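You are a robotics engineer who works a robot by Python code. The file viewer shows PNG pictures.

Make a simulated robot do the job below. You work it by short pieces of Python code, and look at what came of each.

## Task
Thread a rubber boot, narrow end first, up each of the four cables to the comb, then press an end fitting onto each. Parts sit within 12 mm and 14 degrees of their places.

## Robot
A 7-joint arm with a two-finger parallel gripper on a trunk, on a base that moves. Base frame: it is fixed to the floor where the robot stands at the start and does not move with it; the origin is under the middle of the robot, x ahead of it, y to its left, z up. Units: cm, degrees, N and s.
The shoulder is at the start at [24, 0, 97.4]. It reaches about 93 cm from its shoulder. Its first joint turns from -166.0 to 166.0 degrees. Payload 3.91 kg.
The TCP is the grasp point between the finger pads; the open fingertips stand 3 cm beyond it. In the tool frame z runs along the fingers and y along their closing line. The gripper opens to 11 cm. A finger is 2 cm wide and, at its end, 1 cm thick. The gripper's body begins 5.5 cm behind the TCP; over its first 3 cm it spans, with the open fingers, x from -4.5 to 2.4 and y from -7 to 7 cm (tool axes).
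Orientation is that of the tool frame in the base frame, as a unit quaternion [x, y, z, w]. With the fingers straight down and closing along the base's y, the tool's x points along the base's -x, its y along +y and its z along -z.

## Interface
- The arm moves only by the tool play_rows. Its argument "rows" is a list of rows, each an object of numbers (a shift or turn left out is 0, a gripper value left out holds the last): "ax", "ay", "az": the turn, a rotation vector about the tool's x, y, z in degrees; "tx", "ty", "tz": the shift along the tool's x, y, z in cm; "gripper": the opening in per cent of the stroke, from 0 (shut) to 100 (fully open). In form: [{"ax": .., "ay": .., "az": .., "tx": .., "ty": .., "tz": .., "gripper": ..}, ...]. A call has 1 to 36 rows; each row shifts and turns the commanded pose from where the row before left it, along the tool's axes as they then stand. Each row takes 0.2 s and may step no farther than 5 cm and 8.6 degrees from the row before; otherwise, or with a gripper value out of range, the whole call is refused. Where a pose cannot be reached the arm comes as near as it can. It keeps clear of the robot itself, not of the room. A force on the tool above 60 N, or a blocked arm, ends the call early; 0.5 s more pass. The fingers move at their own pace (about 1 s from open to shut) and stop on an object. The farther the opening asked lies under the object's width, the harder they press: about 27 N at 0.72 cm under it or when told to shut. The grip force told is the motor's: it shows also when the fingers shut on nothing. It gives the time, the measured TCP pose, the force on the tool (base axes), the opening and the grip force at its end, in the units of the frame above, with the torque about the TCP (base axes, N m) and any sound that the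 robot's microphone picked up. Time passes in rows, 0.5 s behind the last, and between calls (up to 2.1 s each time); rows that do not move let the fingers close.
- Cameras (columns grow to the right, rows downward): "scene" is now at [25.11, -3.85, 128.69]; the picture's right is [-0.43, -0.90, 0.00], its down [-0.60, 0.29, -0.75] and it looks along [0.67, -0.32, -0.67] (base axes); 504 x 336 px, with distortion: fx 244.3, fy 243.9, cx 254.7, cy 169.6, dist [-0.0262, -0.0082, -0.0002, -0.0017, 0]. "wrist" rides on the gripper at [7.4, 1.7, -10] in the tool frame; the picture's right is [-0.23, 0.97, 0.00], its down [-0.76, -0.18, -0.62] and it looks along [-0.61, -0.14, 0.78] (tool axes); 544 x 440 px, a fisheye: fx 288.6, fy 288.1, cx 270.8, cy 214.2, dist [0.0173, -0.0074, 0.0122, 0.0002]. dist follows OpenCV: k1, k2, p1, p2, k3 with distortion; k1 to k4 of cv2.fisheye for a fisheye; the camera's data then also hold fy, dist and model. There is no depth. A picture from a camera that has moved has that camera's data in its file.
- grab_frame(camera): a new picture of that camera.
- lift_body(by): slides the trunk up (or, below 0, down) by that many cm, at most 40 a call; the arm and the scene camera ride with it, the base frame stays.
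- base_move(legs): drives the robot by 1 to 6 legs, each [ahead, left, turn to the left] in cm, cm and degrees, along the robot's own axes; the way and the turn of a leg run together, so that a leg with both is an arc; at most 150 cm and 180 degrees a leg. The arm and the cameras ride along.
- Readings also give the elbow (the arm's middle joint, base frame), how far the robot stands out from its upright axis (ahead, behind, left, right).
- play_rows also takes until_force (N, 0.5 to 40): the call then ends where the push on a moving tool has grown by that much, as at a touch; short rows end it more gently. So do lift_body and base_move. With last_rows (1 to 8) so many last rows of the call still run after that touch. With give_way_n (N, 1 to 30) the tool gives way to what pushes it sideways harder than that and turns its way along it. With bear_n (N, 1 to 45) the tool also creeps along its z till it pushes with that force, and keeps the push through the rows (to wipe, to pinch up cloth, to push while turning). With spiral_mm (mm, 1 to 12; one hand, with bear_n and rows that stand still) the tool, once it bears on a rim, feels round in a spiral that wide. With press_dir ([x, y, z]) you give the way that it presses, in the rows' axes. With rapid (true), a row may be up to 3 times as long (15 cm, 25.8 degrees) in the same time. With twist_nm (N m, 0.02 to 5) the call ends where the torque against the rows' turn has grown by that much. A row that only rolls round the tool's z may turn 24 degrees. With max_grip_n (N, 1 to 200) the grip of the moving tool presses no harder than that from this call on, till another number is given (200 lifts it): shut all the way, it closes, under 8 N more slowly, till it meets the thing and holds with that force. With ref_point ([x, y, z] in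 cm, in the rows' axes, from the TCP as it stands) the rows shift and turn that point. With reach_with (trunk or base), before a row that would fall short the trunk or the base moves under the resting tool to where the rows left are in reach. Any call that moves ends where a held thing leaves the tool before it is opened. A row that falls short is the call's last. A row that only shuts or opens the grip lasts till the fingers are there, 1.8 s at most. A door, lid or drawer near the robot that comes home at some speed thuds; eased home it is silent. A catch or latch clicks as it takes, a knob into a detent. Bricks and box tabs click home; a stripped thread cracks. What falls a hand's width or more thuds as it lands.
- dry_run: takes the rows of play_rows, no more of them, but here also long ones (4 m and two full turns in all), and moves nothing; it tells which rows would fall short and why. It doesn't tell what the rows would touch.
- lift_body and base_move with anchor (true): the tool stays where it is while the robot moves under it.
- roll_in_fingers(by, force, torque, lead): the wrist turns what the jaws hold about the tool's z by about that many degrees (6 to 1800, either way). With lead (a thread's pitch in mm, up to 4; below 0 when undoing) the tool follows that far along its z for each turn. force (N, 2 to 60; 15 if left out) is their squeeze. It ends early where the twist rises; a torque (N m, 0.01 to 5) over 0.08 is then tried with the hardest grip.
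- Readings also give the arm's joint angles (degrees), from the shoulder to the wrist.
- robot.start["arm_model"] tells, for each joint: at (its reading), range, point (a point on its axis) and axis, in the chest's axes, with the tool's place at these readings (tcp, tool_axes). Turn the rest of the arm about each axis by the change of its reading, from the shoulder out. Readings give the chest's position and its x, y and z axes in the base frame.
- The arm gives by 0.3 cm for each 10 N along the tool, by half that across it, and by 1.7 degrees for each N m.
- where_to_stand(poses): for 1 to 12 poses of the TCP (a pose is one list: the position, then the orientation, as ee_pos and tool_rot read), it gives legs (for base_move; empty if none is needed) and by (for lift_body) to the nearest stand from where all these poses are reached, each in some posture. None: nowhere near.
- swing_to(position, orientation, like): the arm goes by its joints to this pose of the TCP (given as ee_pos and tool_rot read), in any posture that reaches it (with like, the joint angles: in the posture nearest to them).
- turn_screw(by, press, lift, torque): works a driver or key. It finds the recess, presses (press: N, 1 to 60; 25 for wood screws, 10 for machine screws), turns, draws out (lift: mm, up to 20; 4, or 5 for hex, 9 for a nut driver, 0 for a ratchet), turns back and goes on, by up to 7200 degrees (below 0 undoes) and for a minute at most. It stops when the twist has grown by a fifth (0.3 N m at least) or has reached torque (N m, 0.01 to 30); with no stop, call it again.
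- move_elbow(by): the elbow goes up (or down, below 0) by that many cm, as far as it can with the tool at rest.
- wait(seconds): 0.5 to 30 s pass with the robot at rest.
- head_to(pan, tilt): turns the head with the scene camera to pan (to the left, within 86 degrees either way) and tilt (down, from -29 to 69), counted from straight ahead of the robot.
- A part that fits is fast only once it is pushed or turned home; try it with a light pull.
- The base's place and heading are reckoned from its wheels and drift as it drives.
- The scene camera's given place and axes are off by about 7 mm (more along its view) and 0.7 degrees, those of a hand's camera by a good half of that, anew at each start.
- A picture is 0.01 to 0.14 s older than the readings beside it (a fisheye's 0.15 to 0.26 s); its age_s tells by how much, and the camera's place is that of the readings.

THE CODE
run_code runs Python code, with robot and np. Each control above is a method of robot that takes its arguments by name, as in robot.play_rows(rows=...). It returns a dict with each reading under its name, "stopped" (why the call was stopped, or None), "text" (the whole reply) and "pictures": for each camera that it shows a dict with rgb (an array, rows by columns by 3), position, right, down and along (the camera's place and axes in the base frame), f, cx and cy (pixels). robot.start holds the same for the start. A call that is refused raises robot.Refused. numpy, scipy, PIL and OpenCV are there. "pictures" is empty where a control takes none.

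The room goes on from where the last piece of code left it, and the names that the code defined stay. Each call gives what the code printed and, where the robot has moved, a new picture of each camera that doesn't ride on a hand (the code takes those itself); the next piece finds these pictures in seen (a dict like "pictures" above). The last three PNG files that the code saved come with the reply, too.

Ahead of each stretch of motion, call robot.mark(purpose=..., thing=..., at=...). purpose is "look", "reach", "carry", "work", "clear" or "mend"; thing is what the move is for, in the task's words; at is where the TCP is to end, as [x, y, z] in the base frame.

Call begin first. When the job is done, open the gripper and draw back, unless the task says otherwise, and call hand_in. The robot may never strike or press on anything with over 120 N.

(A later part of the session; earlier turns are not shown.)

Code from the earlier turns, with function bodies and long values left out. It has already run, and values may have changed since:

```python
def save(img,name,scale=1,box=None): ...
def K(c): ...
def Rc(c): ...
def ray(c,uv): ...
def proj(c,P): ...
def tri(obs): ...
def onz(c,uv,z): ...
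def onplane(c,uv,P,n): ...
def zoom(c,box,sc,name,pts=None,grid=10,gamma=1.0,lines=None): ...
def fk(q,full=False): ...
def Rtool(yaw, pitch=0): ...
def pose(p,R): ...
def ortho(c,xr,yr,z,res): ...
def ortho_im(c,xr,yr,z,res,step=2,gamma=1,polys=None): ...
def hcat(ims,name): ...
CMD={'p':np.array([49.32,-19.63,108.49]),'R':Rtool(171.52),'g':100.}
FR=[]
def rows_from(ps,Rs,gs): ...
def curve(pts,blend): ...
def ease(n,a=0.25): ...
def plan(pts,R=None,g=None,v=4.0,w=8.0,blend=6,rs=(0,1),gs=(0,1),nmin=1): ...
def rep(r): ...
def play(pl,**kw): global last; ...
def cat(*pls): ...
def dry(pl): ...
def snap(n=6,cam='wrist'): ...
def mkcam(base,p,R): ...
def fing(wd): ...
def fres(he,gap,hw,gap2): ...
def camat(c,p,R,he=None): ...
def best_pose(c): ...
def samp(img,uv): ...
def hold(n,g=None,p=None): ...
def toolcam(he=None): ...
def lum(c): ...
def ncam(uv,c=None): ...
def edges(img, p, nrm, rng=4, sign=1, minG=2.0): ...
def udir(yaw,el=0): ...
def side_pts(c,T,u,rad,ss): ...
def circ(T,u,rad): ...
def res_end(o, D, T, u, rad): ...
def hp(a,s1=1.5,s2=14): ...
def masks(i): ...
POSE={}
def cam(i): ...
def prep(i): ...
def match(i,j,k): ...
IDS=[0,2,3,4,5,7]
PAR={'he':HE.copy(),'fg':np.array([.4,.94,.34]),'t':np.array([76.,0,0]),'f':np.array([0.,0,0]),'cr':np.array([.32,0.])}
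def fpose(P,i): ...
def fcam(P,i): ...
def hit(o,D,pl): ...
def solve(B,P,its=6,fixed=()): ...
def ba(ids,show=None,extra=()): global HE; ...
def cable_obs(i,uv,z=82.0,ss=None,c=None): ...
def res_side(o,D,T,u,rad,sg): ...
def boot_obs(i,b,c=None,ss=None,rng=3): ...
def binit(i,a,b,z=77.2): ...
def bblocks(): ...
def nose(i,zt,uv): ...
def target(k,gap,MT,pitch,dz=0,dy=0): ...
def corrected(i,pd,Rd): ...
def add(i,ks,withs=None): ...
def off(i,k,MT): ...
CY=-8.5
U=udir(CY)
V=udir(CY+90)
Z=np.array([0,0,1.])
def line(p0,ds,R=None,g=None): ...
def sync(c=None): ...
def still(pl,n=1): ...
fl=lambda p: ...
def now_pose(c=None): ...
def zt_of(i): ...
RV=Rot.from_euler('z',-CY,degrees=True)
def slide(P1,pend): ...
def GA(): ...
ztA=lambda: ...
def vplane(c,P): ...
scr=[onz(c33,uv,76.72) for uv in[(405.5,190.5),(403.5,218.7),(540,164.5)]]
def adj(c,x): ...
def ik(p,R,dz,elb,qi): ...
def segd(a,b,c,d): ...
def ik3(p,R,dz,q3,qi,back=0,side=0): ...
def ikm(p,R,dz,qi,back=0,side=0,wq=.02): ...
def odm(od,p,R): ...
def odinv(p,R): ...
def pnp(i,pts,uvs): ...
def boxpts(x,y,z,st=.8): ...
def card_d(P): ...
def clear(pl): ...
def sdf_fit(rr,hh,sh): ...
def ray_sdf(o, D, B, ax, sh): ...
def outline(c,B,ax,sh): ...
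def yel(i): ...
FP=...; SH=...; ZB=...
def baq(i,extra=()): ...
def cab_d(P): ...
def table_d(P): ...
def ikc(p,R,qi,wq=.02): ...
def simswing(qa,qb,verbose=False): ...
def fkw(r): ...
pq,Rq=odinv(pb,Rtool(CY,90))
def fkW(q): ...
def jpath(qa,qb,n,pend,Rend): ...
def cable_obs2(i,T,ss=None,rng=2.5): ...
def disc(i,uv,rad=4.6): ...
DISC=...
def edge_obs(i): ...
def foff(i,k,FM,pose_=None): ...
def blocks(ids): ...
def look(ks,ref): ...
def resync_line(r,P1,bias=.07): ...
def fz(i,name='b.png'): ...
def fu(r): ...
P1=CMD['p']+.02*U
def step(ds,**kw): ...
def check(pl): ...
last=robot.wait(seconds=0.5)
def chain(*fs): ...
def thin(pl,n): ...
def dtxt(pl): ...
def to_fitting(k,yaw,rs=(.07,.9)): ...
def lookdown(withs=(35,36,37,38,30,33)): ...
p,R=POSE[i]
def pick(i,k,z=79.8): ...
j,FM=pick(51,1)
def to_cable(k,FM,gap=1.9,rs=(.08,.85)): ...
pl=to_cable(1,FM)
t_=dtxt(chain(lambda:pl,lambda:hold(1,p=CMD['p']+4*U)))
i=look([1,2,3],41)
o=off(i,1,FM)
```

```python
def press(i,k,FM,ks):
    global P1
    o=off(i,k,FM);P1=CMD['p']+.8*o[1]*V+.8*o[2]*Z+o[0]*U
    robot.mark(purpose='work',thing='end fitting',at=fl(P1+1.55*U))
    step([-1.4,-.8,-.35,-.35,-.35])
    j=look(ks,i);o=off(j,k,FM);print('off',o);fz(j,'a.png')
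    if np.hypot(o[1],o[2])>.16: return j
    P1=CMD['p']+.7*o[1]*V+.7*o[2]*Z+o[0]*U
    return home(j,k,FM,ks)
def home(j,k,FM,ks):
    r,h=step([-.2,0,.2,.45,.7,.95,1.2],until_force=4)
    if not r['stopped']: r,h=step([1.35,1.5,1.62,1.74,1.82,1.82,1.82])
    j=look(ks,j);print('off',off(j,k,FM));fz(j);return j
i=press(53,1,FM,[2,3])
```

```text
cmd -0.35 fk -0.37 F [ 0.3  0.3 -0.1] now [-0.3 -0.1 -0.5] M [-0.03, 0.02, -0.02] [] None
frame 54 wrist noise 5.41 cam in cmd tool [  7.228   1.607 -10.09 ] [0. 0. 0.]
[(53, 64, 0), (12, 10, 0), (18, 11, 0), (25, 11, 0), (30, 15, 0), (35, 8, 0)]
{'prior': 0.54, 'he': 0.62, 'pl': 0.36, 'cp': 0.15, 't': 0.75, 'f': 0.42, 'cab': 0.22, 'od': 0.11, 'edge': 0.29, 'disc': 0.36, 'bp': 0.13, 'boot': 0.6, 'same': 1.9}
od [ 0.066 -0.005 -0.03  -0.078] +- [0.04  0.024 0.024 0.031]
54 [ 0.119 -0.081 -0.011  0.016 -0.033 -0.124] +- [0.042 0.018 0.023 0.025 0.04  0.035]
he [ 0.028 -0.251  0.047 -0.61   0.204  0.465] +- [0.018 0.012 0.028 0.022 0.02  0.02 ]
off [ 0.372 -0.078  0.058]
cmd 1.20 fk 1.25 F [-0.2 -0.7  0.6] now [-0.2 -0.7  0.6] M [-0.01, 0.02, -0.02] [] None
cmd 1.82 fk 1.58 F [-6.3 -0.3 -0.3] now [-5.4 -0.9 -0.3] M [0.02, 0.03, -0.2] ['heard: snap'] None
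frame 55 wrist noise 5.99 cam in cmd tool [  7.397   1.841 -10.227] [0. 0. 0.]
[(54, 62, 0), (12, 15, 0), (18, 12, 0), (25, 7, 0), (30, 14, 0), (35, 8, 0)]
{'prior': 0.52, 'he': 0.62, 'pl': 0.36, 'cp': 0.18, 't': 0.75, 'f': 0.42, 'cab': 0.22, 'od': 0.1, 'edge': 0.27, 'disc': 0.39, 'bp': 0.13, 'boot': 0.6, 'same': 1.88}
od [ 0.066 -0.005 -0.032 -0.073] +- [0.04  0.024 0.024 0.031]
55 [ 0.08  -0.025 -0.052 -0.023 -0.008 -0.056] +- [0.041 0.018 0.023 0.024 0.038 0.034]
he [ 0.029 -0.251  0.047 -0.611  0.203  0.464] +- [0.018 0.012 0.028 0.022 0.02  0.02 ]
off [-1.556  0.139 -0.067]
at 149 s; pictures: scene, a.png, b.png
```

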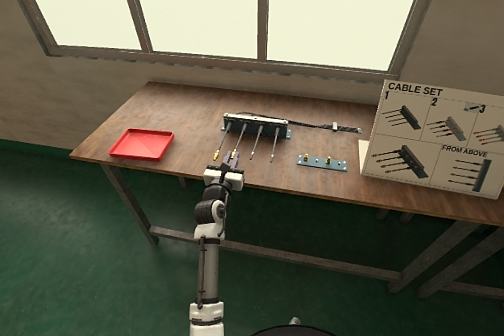

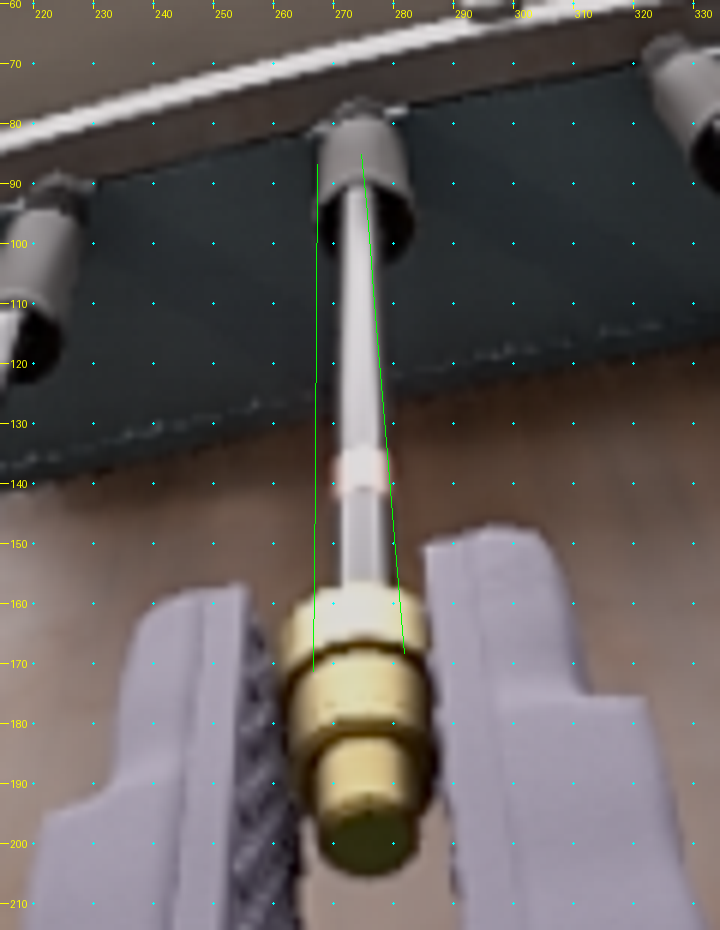

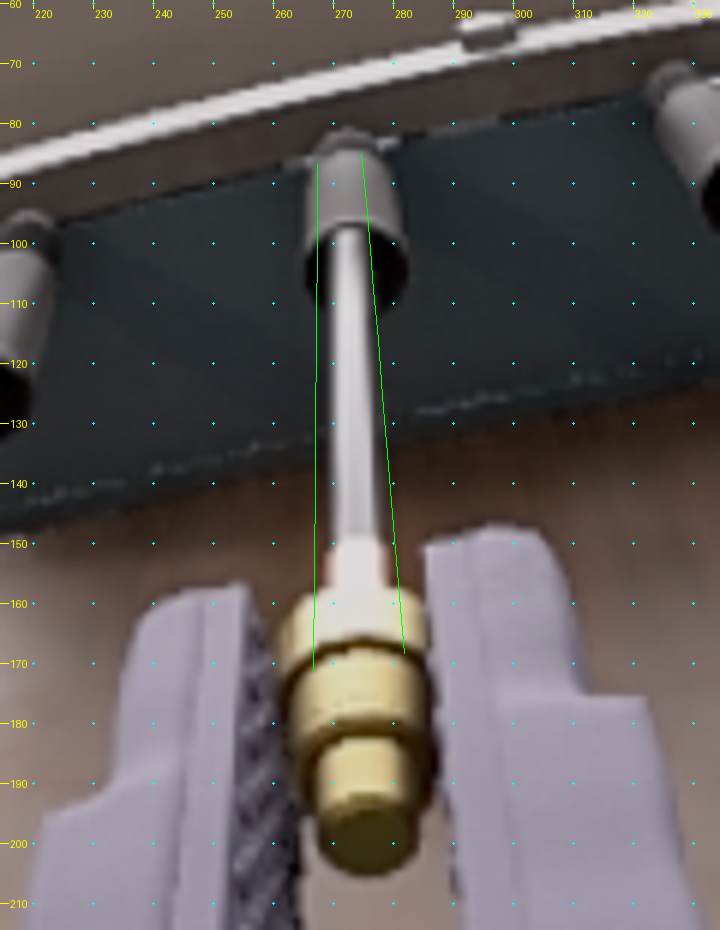

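```python
def tug():
    d=(CMD['p']-P1)@U;d2=d+fu(last)[0]/25
    r,h=step([(d+d2)/2,d2,d2,d2]);d=d2
    while d>1.25 and fu(r)[0]<1.0 and not h:
        d-=.05;r,h=step([d]*3)
    return (not h) and fu(r)[0]>=1.0
def letgo():
    robot.mark(purpose='clear',thing='end fitting',at=fl(CMD['p']))
    r=play(hold(1,25));c=snap(8);zoom(c,(195,60,345,250),5,'b.png',gamma=.7)
if tug():
    letgo()
    for k,kc in((0,2),(2,2)):
      for yaw in(-30,-60,-95,-110,-135):
        a=to_fitting(k,yaw)
        pl=chain(lambda:thin(a,16),lambda:hold(1,p=CMD['p']-3.5*Z),lambda:thin(to_cable(kc,FM),17),lambda:hold(1,p=CMD['p']+4*U))
        print(k,kc,yaw,len(a[0]),'card',clear(pl).min(),dtxt(pl))
```

```text
cmd 1.57 fk 1.56 F [-0.9 -0.4 -0.1] now [-0.7 -0.6  0.1] M [-0.02, -0.06, -0.1] [] None
cmd 1.52 fk 1.57 F [ 0.  -0.4 -0.5] now [-0.9 -1.5 -0.7] M [-0.02, -0.05, -0.07] [] None
cmd 1.47 fk 1.57 F [ 3.5 -0.2 -0.3] now [ 3.6 -0.1  0.8] M [0.0, -0.07, -0.04] [] None
t 151.8 stop None | cmd [ 61.768 -33.943  82.123] ee-cmd [ 0.052  0.033 -0.133] fk-cmd [-0.03  -0.016 -0.038] drot [0.09 0.16 0.06]
   F [0.7, 0.0, 0.1] M [0.0, -0.01, 0.0] w 2.76 gf 0.0 q [-99.1, 18.0, 78.4, 109.9, -51.1, -26.0, -150.6] elbow [7.31, -34.85, 71.12] chest [-6.1, -45.3, 105.44] [-56.8, 11.4]
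   >> mean force: [1.83, -0.32, 0.2]
   >> joints allow a turn about the tool's z of: [360.0, -30.0]
frame 56 wrist noise 5.42 cam in cmd tool [  7.277   1.752 -10.019] [0. 0. 0.]
0 2 -30 18 card 9.4 every row is in reach
0 2 -60 20 card 7.1 every row is in reach
0 2 -95 24 card 8.7 every row is in reach
0 2 -110 25 card 10.4 every row is in reach
0 2 -135 29 card 11.6 every row is in reach
2 2 -30 18 card 1.8 every row is in reach
2 2 -60 20 card 0.0 every row is in reach
2 2 -95 24 card 3.4 every row is in reach
2 2 -110 25 card 5.4 every row is in reach
2 2 -135 29 card 4.0 every row is in reach
at 152 s; pictures: scene, b.png
```

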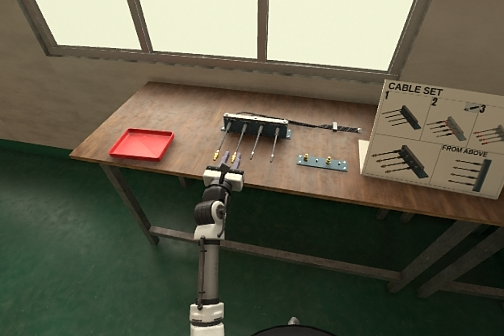

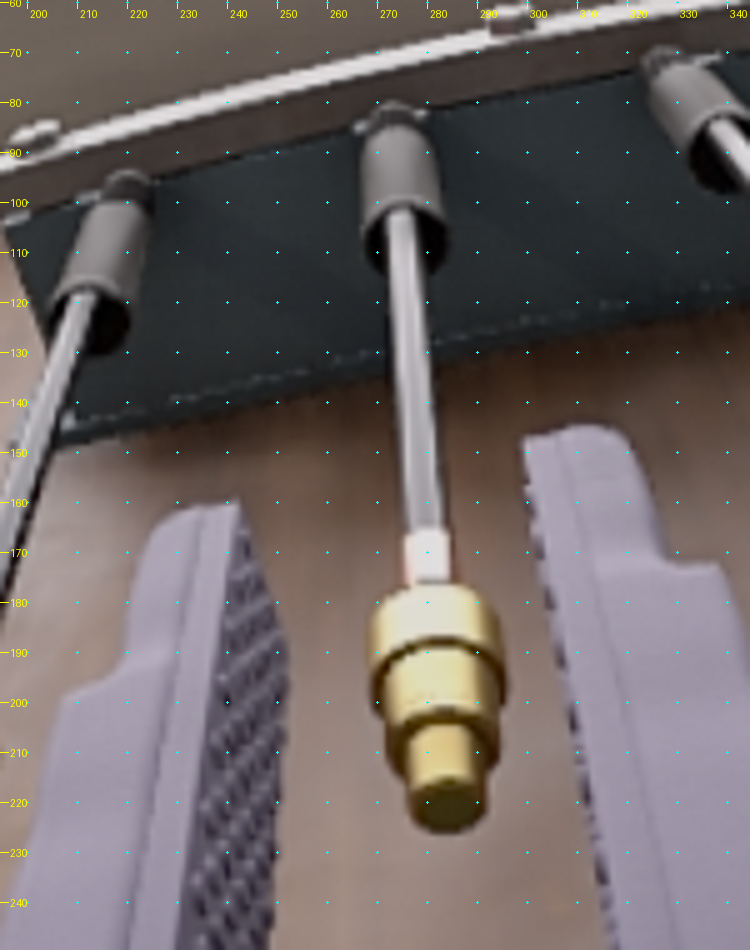

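```python
def to_fitting(k,yaw,rs=(.07,.9)):
    pg,Rg=odinv(np.r_[FP[k],83.3],Rtool(CY+yaw))
    return plan([CMD['p']+7*Z-3*U,pg+6*Z,pg],Rg,rs=rs,blend=4.5)
pl=to_fitting(2,-110);check(pl);t_=dtxt(pl);print(t_);assert t_.startswith('every')
robot.mark(purpose='reach',thing='end fitting',at=fl(np.r_[FP[2],79.8]))
r=play(still(pl,2));assert not r['stopped']
i=lookdown((35,36,37,38,51,52));save(FR[i]['rgb'],'w.png',2)
p,R=POSE[i];e=R.T@(np.r_[FP[2],ZB]-p);print(e);assert np.hypot(*e[:2])<.4
j,FM=pick(i,2,79.88)
pl=to_cable(2,FM);check(pl);print(dtxt(chain(lambda:pl,lambda:hold(1,p=CMD['p']+4*U))))
```

```text
25 card 6.1 cab [-0.1 -0.1  0.9  2.2  3.8  4.8  4.8  4.9  4.1  3.6  3.8  4.7  5.7  7.   8.6  9.7 10.9 12.5 14.3 15.5 15.5 14.8 14.1 13.7 13.5] table 3.1
every row is in reach
t 157.4 stop None | cmd [ 67.599 -66.24   83.332] ee-cmd [ 0.161 -0.06  -0.172] fk-cmd [ 0.132 -0.05  -0.22 ] drot [-0.12  0.2   0.18]
   F [0.5, 0.2, 0.6] M [0.0, -0.03, -0.03] w 2.76 gf 0.0 q [-19.6, 84.5, 82.9, 55.8, -81.6, -92.9, -106.1] elbow [39.44, -43.63, 102.45] chest [-6.0, -45.51, 105.43] [-56.8, 11.4]
   >> mean force: [0.15, 0.38, -0.09]
   >> joints allow a turn about the tool's z of: [270.0, -60.0]
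frame 57 wrist noise 3.98 cam in cmd tool [ 7.283  1.503 -9.908] [0. 0. 0.]
[(35, 68, 0), (36, 65, 12), (37, 77, 0), (38, 76, 0), (51, 141, 15), (52, 124, 6)]
{'prior': 0.55, 'he': 0.63, 'pl': 0.43, 'cp': 0.17, 't': 0.76, 'f': 0.42, 'cab': 0.22, 'od': 0.1, 'edge': 0.28, 'disc': 0.41, 'bp': 0.12, 'boot': 0.61, 'same': 1.92}
od [ 0.067 -0.002 -0.028 -0.074] +- [0.038 0.024 0.023 0.029]
57 [ 0.042 -0.005 -0.004  0.178 -0.054 -0.123] +- [0.035 0.03  0.016 0.025 0.031 0.018]
he [ 0.031 -0.251  0.049 -0.624  0.209  0.467] +- [0.017 0.012 0.027 0.02  0.019 0.02 ]
[(35, 69, 0), (36, 65, 12), (37, 76, 0), (38, 76, 0), (51, 141, 16), (52, 125, 6)]
{'prior': 0.55, 'he': 0.63, 'pl': 0.43, 'cp': 0.17, 't': 0.76, 'f': 0.42, 'cab': 0.22, 'od': 0.1, 'edge': 0.28, 'disc': 0.41, 'bp': 0.12, 'boot': 0.61, 'same': 1.92}
od [ 0.066 -0.002 -0.028 -0.074] +- [0.038 0.024 0.023 0.029]
57 [ 0.041 -0.005 -0.005  0.179 -0.053 -0.124] +- [0.035 0.03  0.016 0.025 0.031 0.018]
he [ 0.03  -0.251  0.049 -0.624  0.209  0.468] +- [0.017 0.012 0.027 0.02  0.019 0.02 ]
[0.049 0.129 6.483]
t 159.6 stop None | cmd [ 67.472 -66.214  80.066] ee-cmd [ 0.208  0.274 -0.146] fk-cmd [ 0.163  0.058 -0.067] drot [-0.12  0.2   0.18]
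   F [0.1, -0.3, -0.1] M [-0.02, 0.02, 0.03] w 2.76 gf 0.0 q [-19.8, 81.8, 83.5, 55.8, -79.7, -90.8, -105.9] elbow [39.41, -43.35, 100.94] chest [-6.0, -45.52, 105.43] [-56.8, 11.4]
   >> joints allow a turn about the tool's z of: [270.0, -70.0]
t 161.0 stop None | cmd [ 67.472 -66.214  80.066] ee-cmd [ 0.158  0.064 -0.116] fk-cmd [ 0.178  0.128 -0.181] drot [-0.12  0.2   0.18]
   F [-0.5, 0.2, -0.1] M [0.01, -0.01, 0.0] w 1.35 gf 26.9 q [-19.8, 81.7, 83.5, 55.7, -79.6, -90.8, -105.9] elbow [39.41, -43.35, 100.94] chest [-6.0, -45.52, 105.43] [-56.8, 11.4]
   >> mean force: [-0.02, 0.01, 0.04]
   >> joints allow a turn about the tool's z of: [270.0, -70.0]
frame 58 wrist noise 3.09 cam in cmd tool [ 7.208  1.433 -9.884] [0. 0. 0.]
[(35, 54, 0), (36, 52, 5), (37, 71, 0), (38, 73, 0), (57, 133, 7)]
{'prior': 0.56, 'he': 0.63, 'pl': 0.46, 'cp': 0.17, 't': 0.76, 'f': 0.42, 'cab': 0.22, 'od': 0.1, 'edge': 0.29, 'disc': 0.42, 'bp': 0.12, 'boot': 0.61, 'same': 1.92}
od [ 0.064  0.    -0.024 -0.077] +- [0.037 0.024 0.022 0.028]
58 [ 0.022  0.014  0.032  0.071 -0.068 -0.117] +- [0.035 0.029 0.015 0.024 0.029 0.018]
he [ 0.031 -0.249  0.05  -0.633  0.209  0.468] +- [0.017 0.012 0.026 0.019 0.018 0.019]
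[(35, 55, 0), (36, 53, 4), (37, 74, 0), (38, 73, 0), (57, 134, 7)]
{'prior': 0.56, 'he': 0.63, 'pl': 0.46, 'cp': 0.17, 't': 0.76, 'f': 0.42, 'cab': 0.22, 'od': 0.1, 'edge': 0.29, 'disc': 0.42, 'bp': 0.12, 'boot': 0.61, 'same': 1.92}
od [ 0.064  0.    -0.024 -0.077] +- [0.037 0.024 0.022 0.028]
58 [ 0.022  0.014  0.032  0.072 -0.069 -0.116] +- [0.035 0.029 0.015 0.024 0.029 0.018]
he [ 0.031 -0.249  0.05  -0.633  0.21   0.468] +- [0.017 0.012 0.026 0.019 0.018 0.019]
FM [ 0.148 -0.035  3.282] [ 0.     0.002 -1.   ]
27 card 5.8 cab [12.3 12.6 12.9 13.5 14.1 14.6 14.7 13.9 12.7 11.4 10.1  8.9  8.1  7.   5.9  5.   4.5  4.7  5.3  5.9  6.2  5.5  4.5  3.8  3.   2.3  2. ] table 1.4
every row is in reach
at 161 s; pictures: scene, w.png, a.png
```

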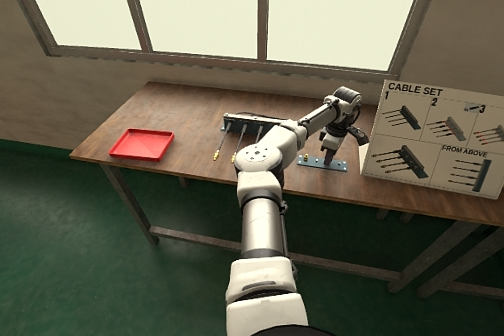

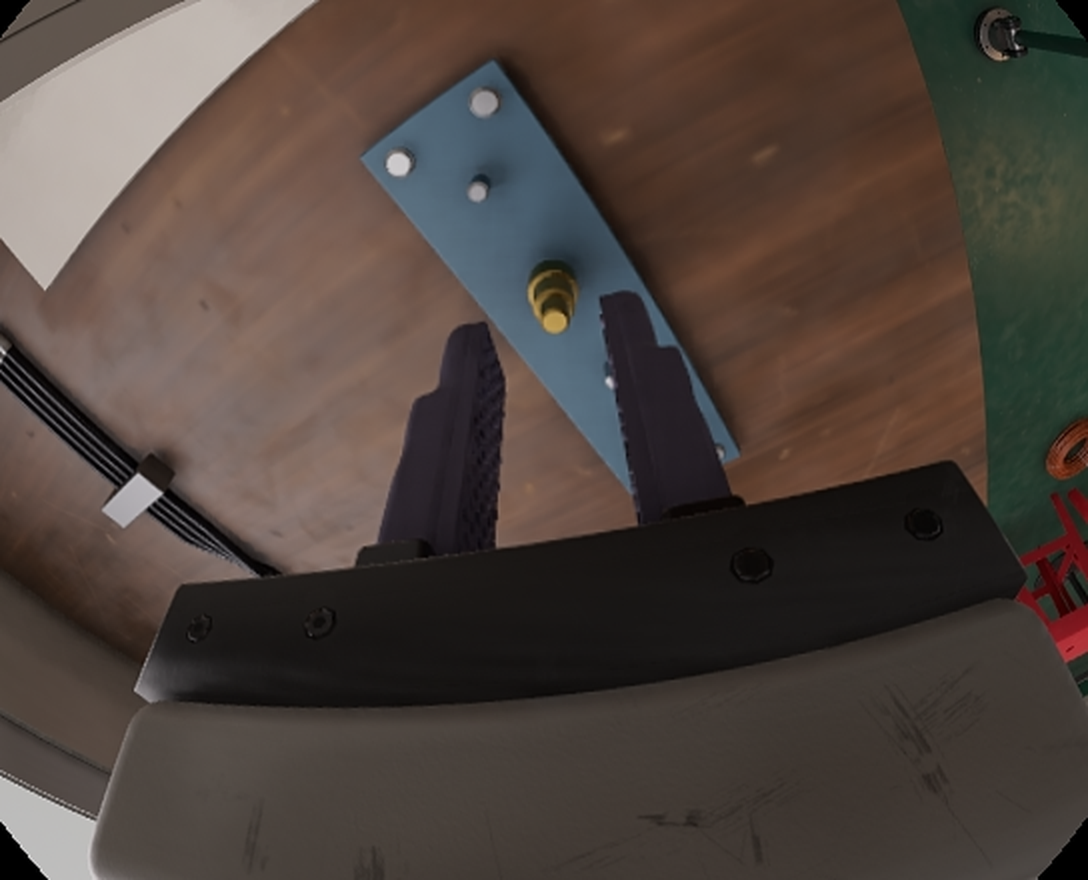

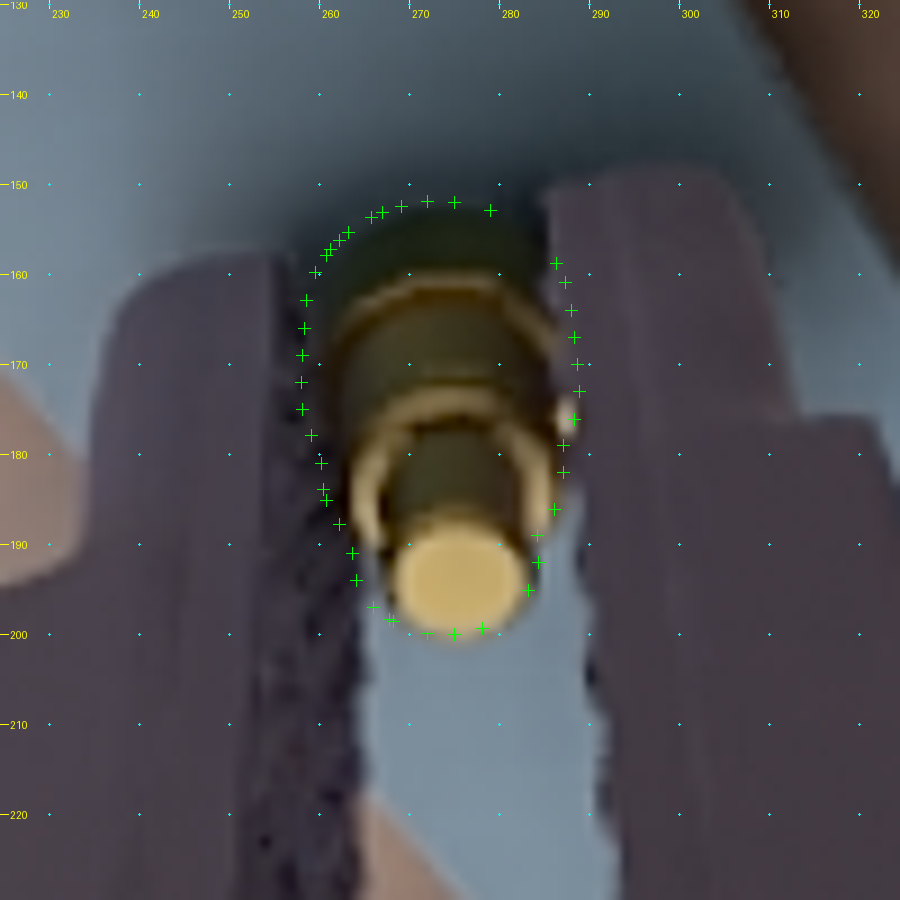

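```python
NREF=onz(toolcam(),(276,200.2),2.99-2.57)-[-.01,-.02,0];NREF[2]=-2.57
FM=onz(toolcam(),(275.5,193.8),FM[2]-2.57)-NREF;print(FM,onz(toolcam(),(275.7,196.6),3.2-2.57)-NREF)
pl=to_cable(2,FM,2.1);t_=dtxt(chain(lambda:pl,lambda:hold(1,p=CMD['p']+4*U)));print(t_);assert t_.startswith('every')
robot.mark(purpose='carry',thing='end fitting',at=fl(pl[0][-1]))
r=play(still(pl,2))
i=look([2,3],53);o=off(i,2,FM);print('off',o)
print([(b[0],b[2](PAR).round(1)) for b in blocks(IDS) if i in b[1] and b[0][0] in('disc','prior')])
save(FR[i]['rgb'],'w.png',2);zoom(FR[i],(225,115,325,215),9,'b.png',gamma=.7,pts=np.vstack([outline(toolcam(),FM,-Z,SH)[0][::4],DISC[(i,2)]]))
```

```text
[ 0.135 -0.004  3.282] [ 0.038 -0.018  3.2  ]
every row is in reach
t 167.0 stop None | cmd [ 57.088 -39.271  81.883] ee-cmd [-0.088 -0.229 -0.153] fk-cmd [-0.036 -0.176 -0.088] drot [ 0.07 -0.09  0.06]
   F [-0.3, -1.0, 0.5] M [0.0, -0.01, -0.03] w 1.35 gf 27.3 q [-104.9, -15.7, 69.0, 120.4, -50.6, -48.0, -122.7] elbow [7.94, -55.05, 70.35] chest [-6.07, -45.48, 105.37] [-56.8, 11.4]
   >> mean force: [0.11, 0.21, -0.17]
   >> joints allow a turn about the tool's z of: [300.0, -90.0]
frame 59 wrist noise 4.93 cam in cmd tool [  7.277   1.918 -10.035] [0. 0. 0.]
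[(53, 19, 0), (12, 2, 0), (18, 11, 0), (25, 18, 0), (30, 19, 0), (35, 18, 0)]
{'prior': 0.56, 'he': 0.62, 'pl': 0.46, 'cp': 0.18, 't': 0.76, 'f': 0.42, 'cab': 0.22, 'od': 0.11, 'edge': 0.28, 'disc': 0.38, 'bp': 0.12, 'boot': 0.61, 'same': 1.92}
od [ 0.066  0.005 -0.024 -0.077] +- [0.037 0.023 0.022 0.028]
59 [ 0.098  0.06  -0.025 -0.005  0.059 -0.06 ] +- [0.04  0.02  0.022 0.026 0.043 0.036]
he [ 0.031 -0.25   0.051 -0.634  0.211  0.466] +- [0.017 0.012 0.026 0.019 0.018 0.019]
off [2.115 0.151 0.111]
[(('prior', 59), array([ 0.3,  0.8, -0. , -0.1,  0.7,  0.2])), (('disc', 59, 2), array([-0.2, -0.1])), (('disc', 59, 3), array([0.2, 0.3]))]
at 167 s; pictures: scene, w.png, b.png
```

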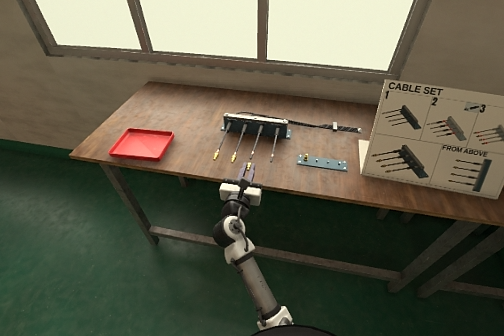

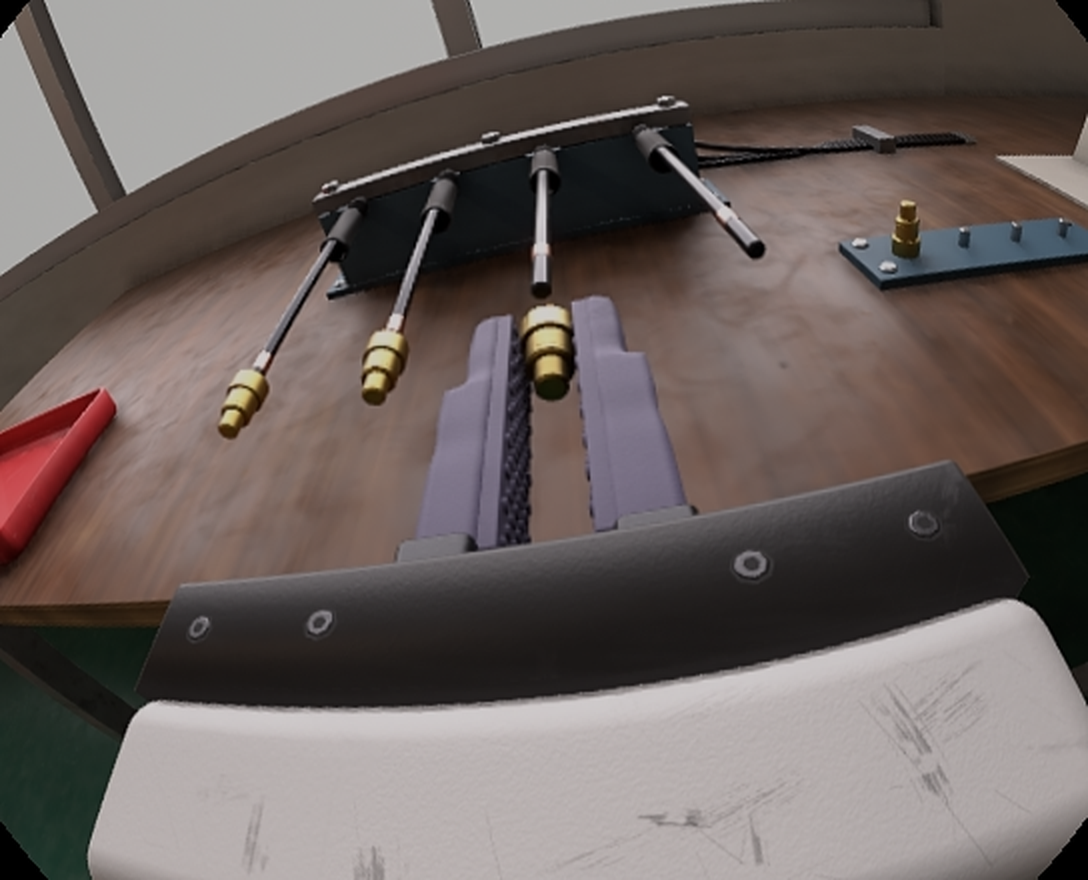

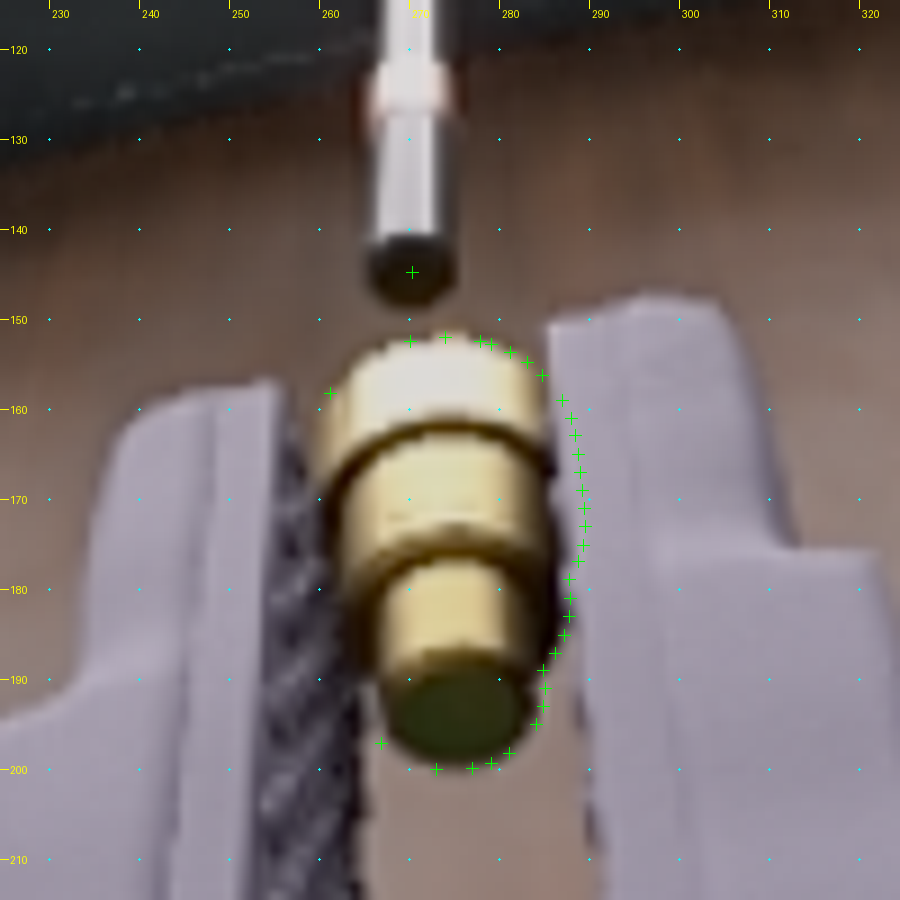

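```python
FM[1]=-.02
i=press(59,2,FM,[3])
```

```text
cmd -0.35 fk -0.23 F [ 0.4 -0.3 -0.2] now [ 0.2 -0.3  0.1] M [0.01, 0.05, 0.02] [] None
frame 60 wrist noise 4.6 cam in cmd tool [ 7.118  1.892 -9.96 ] [0. 0. 0.]
[(59, 59, 0), (12, 4, 0), (18, 12, 0), (25, 19, 0), (30, 21, 0), (35, 21, 0)]
{'prior': 0.57, 'he': 0.64, 'pl': 0.46, 'cp': 0.17, 't': 0.76, 'f': 0.42, 'cab': 0.22, 'od': 0.1, 'edge': 0.29, 'disc': 0.38, 'bp': 0.12, 'boot': 0.61, 'same': 1.92}
od [ 0.063  0.008 -0.024 -0.076] +- [0.037 0.023 0.022 0.028]
60 [ 0.07   0.064 -0.02   0.072  0.023 -0.024] +- [0.039 0.019 0.022 0.024 0.037 0.033]
he [ 0.03  -0.25   0.052 -0.634  0.207  0.47 ] +- [0.017 0.012 0.026 0.019 0.018 0.019]
off [ 0.235 -0.053  0.007]
cmd 1.20 fk 1.11 F [ 0.2  0.6 -0.3] now [ 0.2  0.6 -0.3] M [0.03, -0.02, 0.01] [] None
cmd 1.82 fk 1.69 F [-6.8 -0.5 -0.2] now [-6.4  0.2  0.4] M [0.0, 0.04, -0.13] ['heard: snap'] None
frame 61 wrist noise 4.1 cam in cmd tool [  7.223   1.677 -10.211] [0. 0. 0.]
[(60, 60, 0), (12, 8, 0), (18, 13, 0), (25, 15, 0), (30, 20, 0), (35, 21, 0)]
{'prior': 0.57, 'he': 0.62, 'pl': 0.46, 'cp': 0.15, 't': 0.77, 'f': 0.42, 'cab': 0.22, 'od': 0.1, 'edge': 0.29, 'disc': 0.38, 'bp': 0.12, 'boot': 0.61, 'same': 1.91}
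od [ 0.064  0.007 -0.026 -0.074] +- [0.037 0.023 0.022 0.027]
61 [ 0.045  0.005 -0.081 -0.074 -0.04  -0.042] +- [0.039 0.019 0.021 0.023 0.035 0.032]
he [ 0.03  -0.249  0.05  -0.633  0.207  0.469] +- [0.017 0.012 0.026 0.019 0.018 0.018]
off [-1.558 -0.133 -0.032]
at 171 s; pictures: scene, a.png, b.png
```

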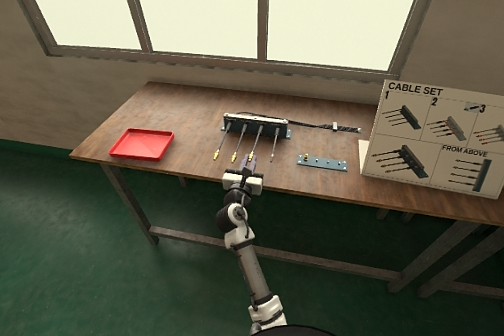

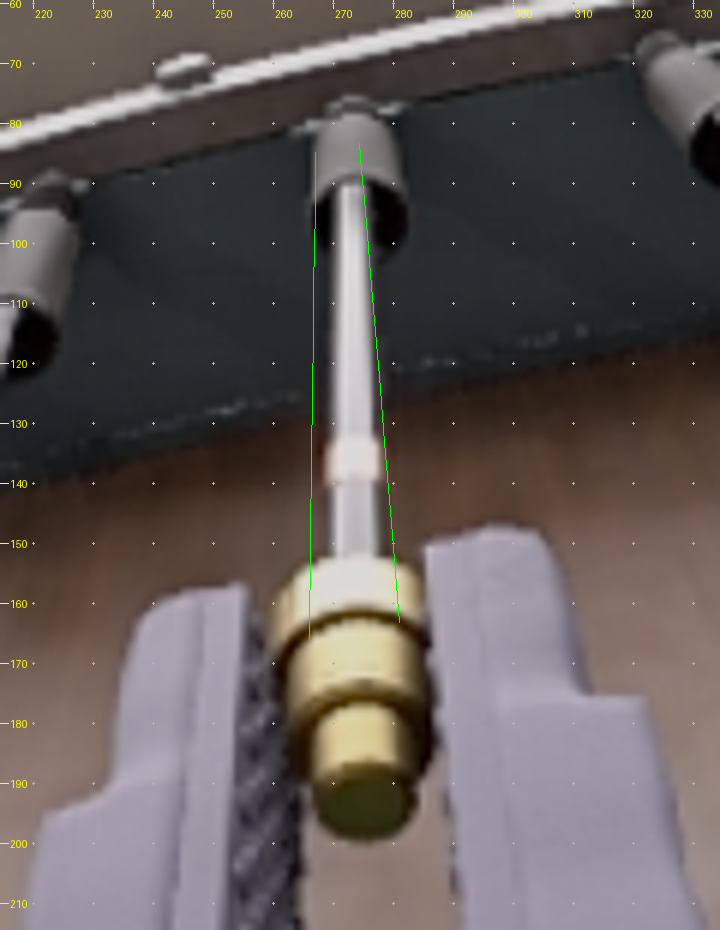

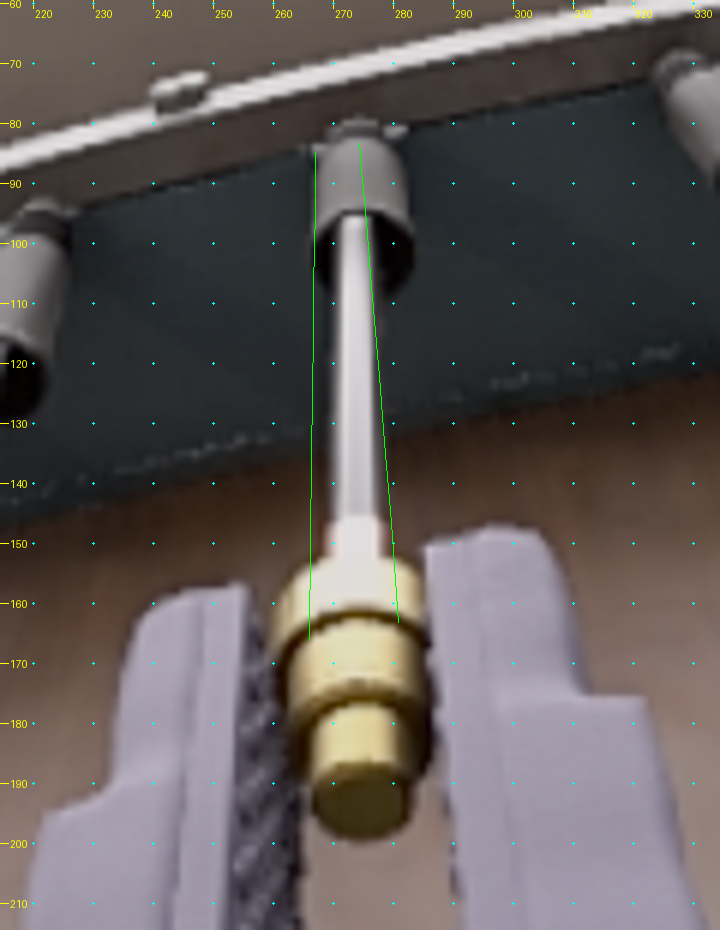

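```python
if tug():
    letgo()
    for yaw in(0,-80,-90):
        a=to_fitting(0,yaw)
        pl=chain(lambda:thin(a,16),lambda:hold(1,p=CMD['p']-3.5*Z),lambda:thin(to_cable(3,FM),17),lambda:hold(1,p=CMD['p']+4*U))
        print(yaw,len(a[0]),'card',clear(pl).min(),dtxt(pl))
    print([RV.apply(x-np.r_[FP[0],0]) for x in scr[:2]])
```

```text
cmd 1.55 fk 1.63 F [-1.6 -0.1 -0.3] now [-0.8 -0.2  0.1] M [-0.04, -0.05, -0.05] [] None
cmd 1.50 fk 1.70 F [-0.7 -0.4 -0.2] now [-1.1 -0.8 -0.1] M [-0.02, -0.06, -0.04] [] None
cmd 1.45 fk 1.66 F [3.  0.4 0.2] now [2.8 0.2 0.4] M [0.04, -0.03, -0.02] [] None
t 174.7 stop None | cmd [ 60.508 -39.71   81.977] ee-cmd [ 0.052 -0.08  -0.187] fk-cmd [ 0.09  -0.003 -0.176] drot [ 0.07 -0.09  0.06]
   F [0.8, -0.4, -0.3] M [-0.01, 0.0, -0.04] w 2.76 gf 0.1 q [-121.5, -10.2, 90.7, 114.9, -48.3, -42.0, -128.3] elbow [9.53, -51.21, 69.99] chest [-6.07, -45.48, 105.37] [-56.8, 11.4]
   >> mean force: [2.16, -0.54, 0.23]
   >> joints allow a turn about the tool's z of: [310.0, -90.0]
frame 62 wrist noise 3.42 cam in cmd tool [ 7.253  1.781 -9.925] [0. 0. 0.]
0 17 card 11.2 every row is in reach
-80 22 card 7.5 would fall short: row 13 (row 13: joint 2, 6 at its end (1 is at the shoulder); short by 0.7 cm and 4.0 degrees
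-90 23 card 8.2 would fall short: row 13 (row 13: joint 2, 6 at its end (1 is at the shoulder); short by 0.7 cm and 4.0 degrees
[array([ 1.505,  1.89 , 76.72 ]), array([-1.48 ,  1.916, 76.72 ])]
at 175 s; pictures: scene, b.png
```

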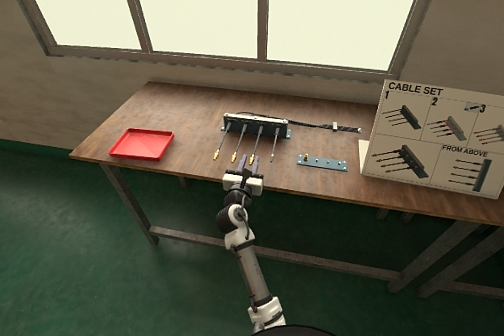

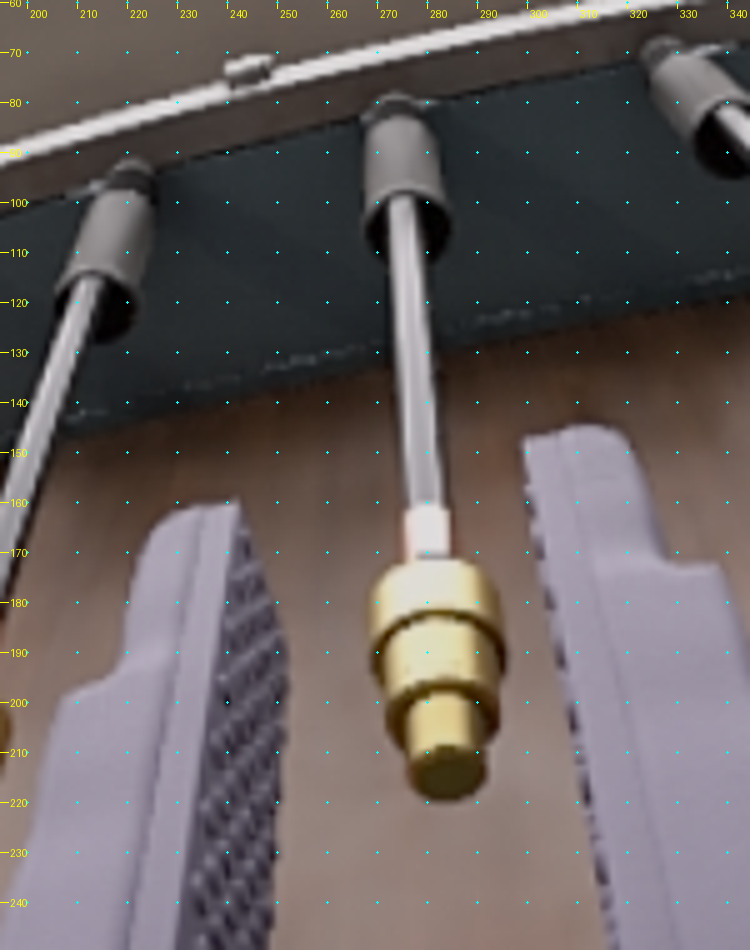

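```python
pl=to_fitting(0,0);pl=(pl[0],pl[1],[25]*6+[21]*(len(pl[0])-6));check(pl);t_=dtxt(cat(pl,([pl[0][-1]-3.5*Z],[pl[1][-1]],[21])));print(t_);assert t_.startswith('every')
robot.mark(purpose='reach',thing='end fitting',at=fl(np.r_[FP[0],79.85]))
r=play(still(pl,2));assert not r['stopped']
i=lookdown((35,36,37,38,51,52,30,31));save(FR[i]['rgb'],'w.png',2)
p,R=POSE[i];e=R.T@(np.r_[FP[0],ZB]-p);print(e,R.T@Z)
```

```text
17 card 11.4 cab [-0.2  0.1  1.5  3.4  4.6  4.5  4.3  4.1  3.9  4.1  5.1  6.4  7.5  7.8  7.8  7.8  7.6] table 3.5
every row is in reach
t 178.7 stop None | cmd [ 68.695 -58.736  83.326] ee-cmd [0.115 0.136 0.164] fk-cmd [0.078 0.16  0.185] drot [-0.35 -1.7   0.28]
   F [0.1, -0.1, -0.4] M [-0.01, -0.01, 0.0] w 2.37 gf 0.0 q [-157.1, -66.2, 134.2, 61.5, 44.2, -110.1, -161.1] elbow [33.85, -62.76, 93.17] chest [-6.08, -45.48, 105.36] [-56.8, 11.4]
   >> mean force: [-0.29, 0.73, 0.26]
   >> joints allow a turn about the tool's z of: [330.0, -10.0]
frame 63 wrist noise 3.74 cam in cmd tool [  7.148   1.543 -10.454] [0. 0. 0.]
[(35, 132, 0), (36, 114, 0), (37, 45, 0), (38, 46, 0), (51, 39, 0), (52, 22, 0), (30, 33, 0), (31, 35, 0)]
{'prior': 0.58, 'he': 0.64, 'pl': 0.46, 'cp': 0.16, 't': 0.77, 'f': 0.42, 'cab': 0.22, 'od': 0.09, 'edge': 0.29, 'disc': 0.38, 'bp': 0.12, 'boot': 0.61, 'same': 1.89}
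od [ 0.06   0.012 -0.03  -0.068] +- [0.033 0.022 0.021 0.027]
63 [ 0.037  0.043 -0.068 -0.02   0.094 -0.022] +- [0.02  0.023 0.014 0.016 0.018 0.017]
he [ 0.028 -0.251  0.057 -0.636  0.21   0.468] +- [0.016 0.012 0.024 0.019 0.017 0.018]
[(35, 132, 0), (36, 116, 0), (37, 45, 0), (38, 47, 0), (51, 39, 0), (52, 22, 0), (30, 33, 0), (31, 36, 0)]
{'prior': 0.58, 'he': 0.64, 'pl': 0.46, 'cp': 0.16, 't': 0.77, 'f': 0.42, 'cab': 0.22, 'od': 0.09, 'edge': 0.29, 'disc': 0.38, 'bp': 0.12, 'boot': 0.61, 'same': 1.89}
od [ 0.06   0.012 -0.03  -0.068] +- [0.033 0.022 0.021 0.027]
63 [ 0.037  0.043 -0.068 -0.021  0.095 -0.022] +- [0.02  0.023 0.014 0.016 0.018 0.017]
he [ 0.028 -0.251  0.057 -0.636  0.21   0.468] +- [0.016 0.012 0.024 0.019 0.017 0.018]
[-0.225  0.178  6.786] [ 0.028  0.002 -1.   ]
at 179 s; pictures: scene, w.png
```

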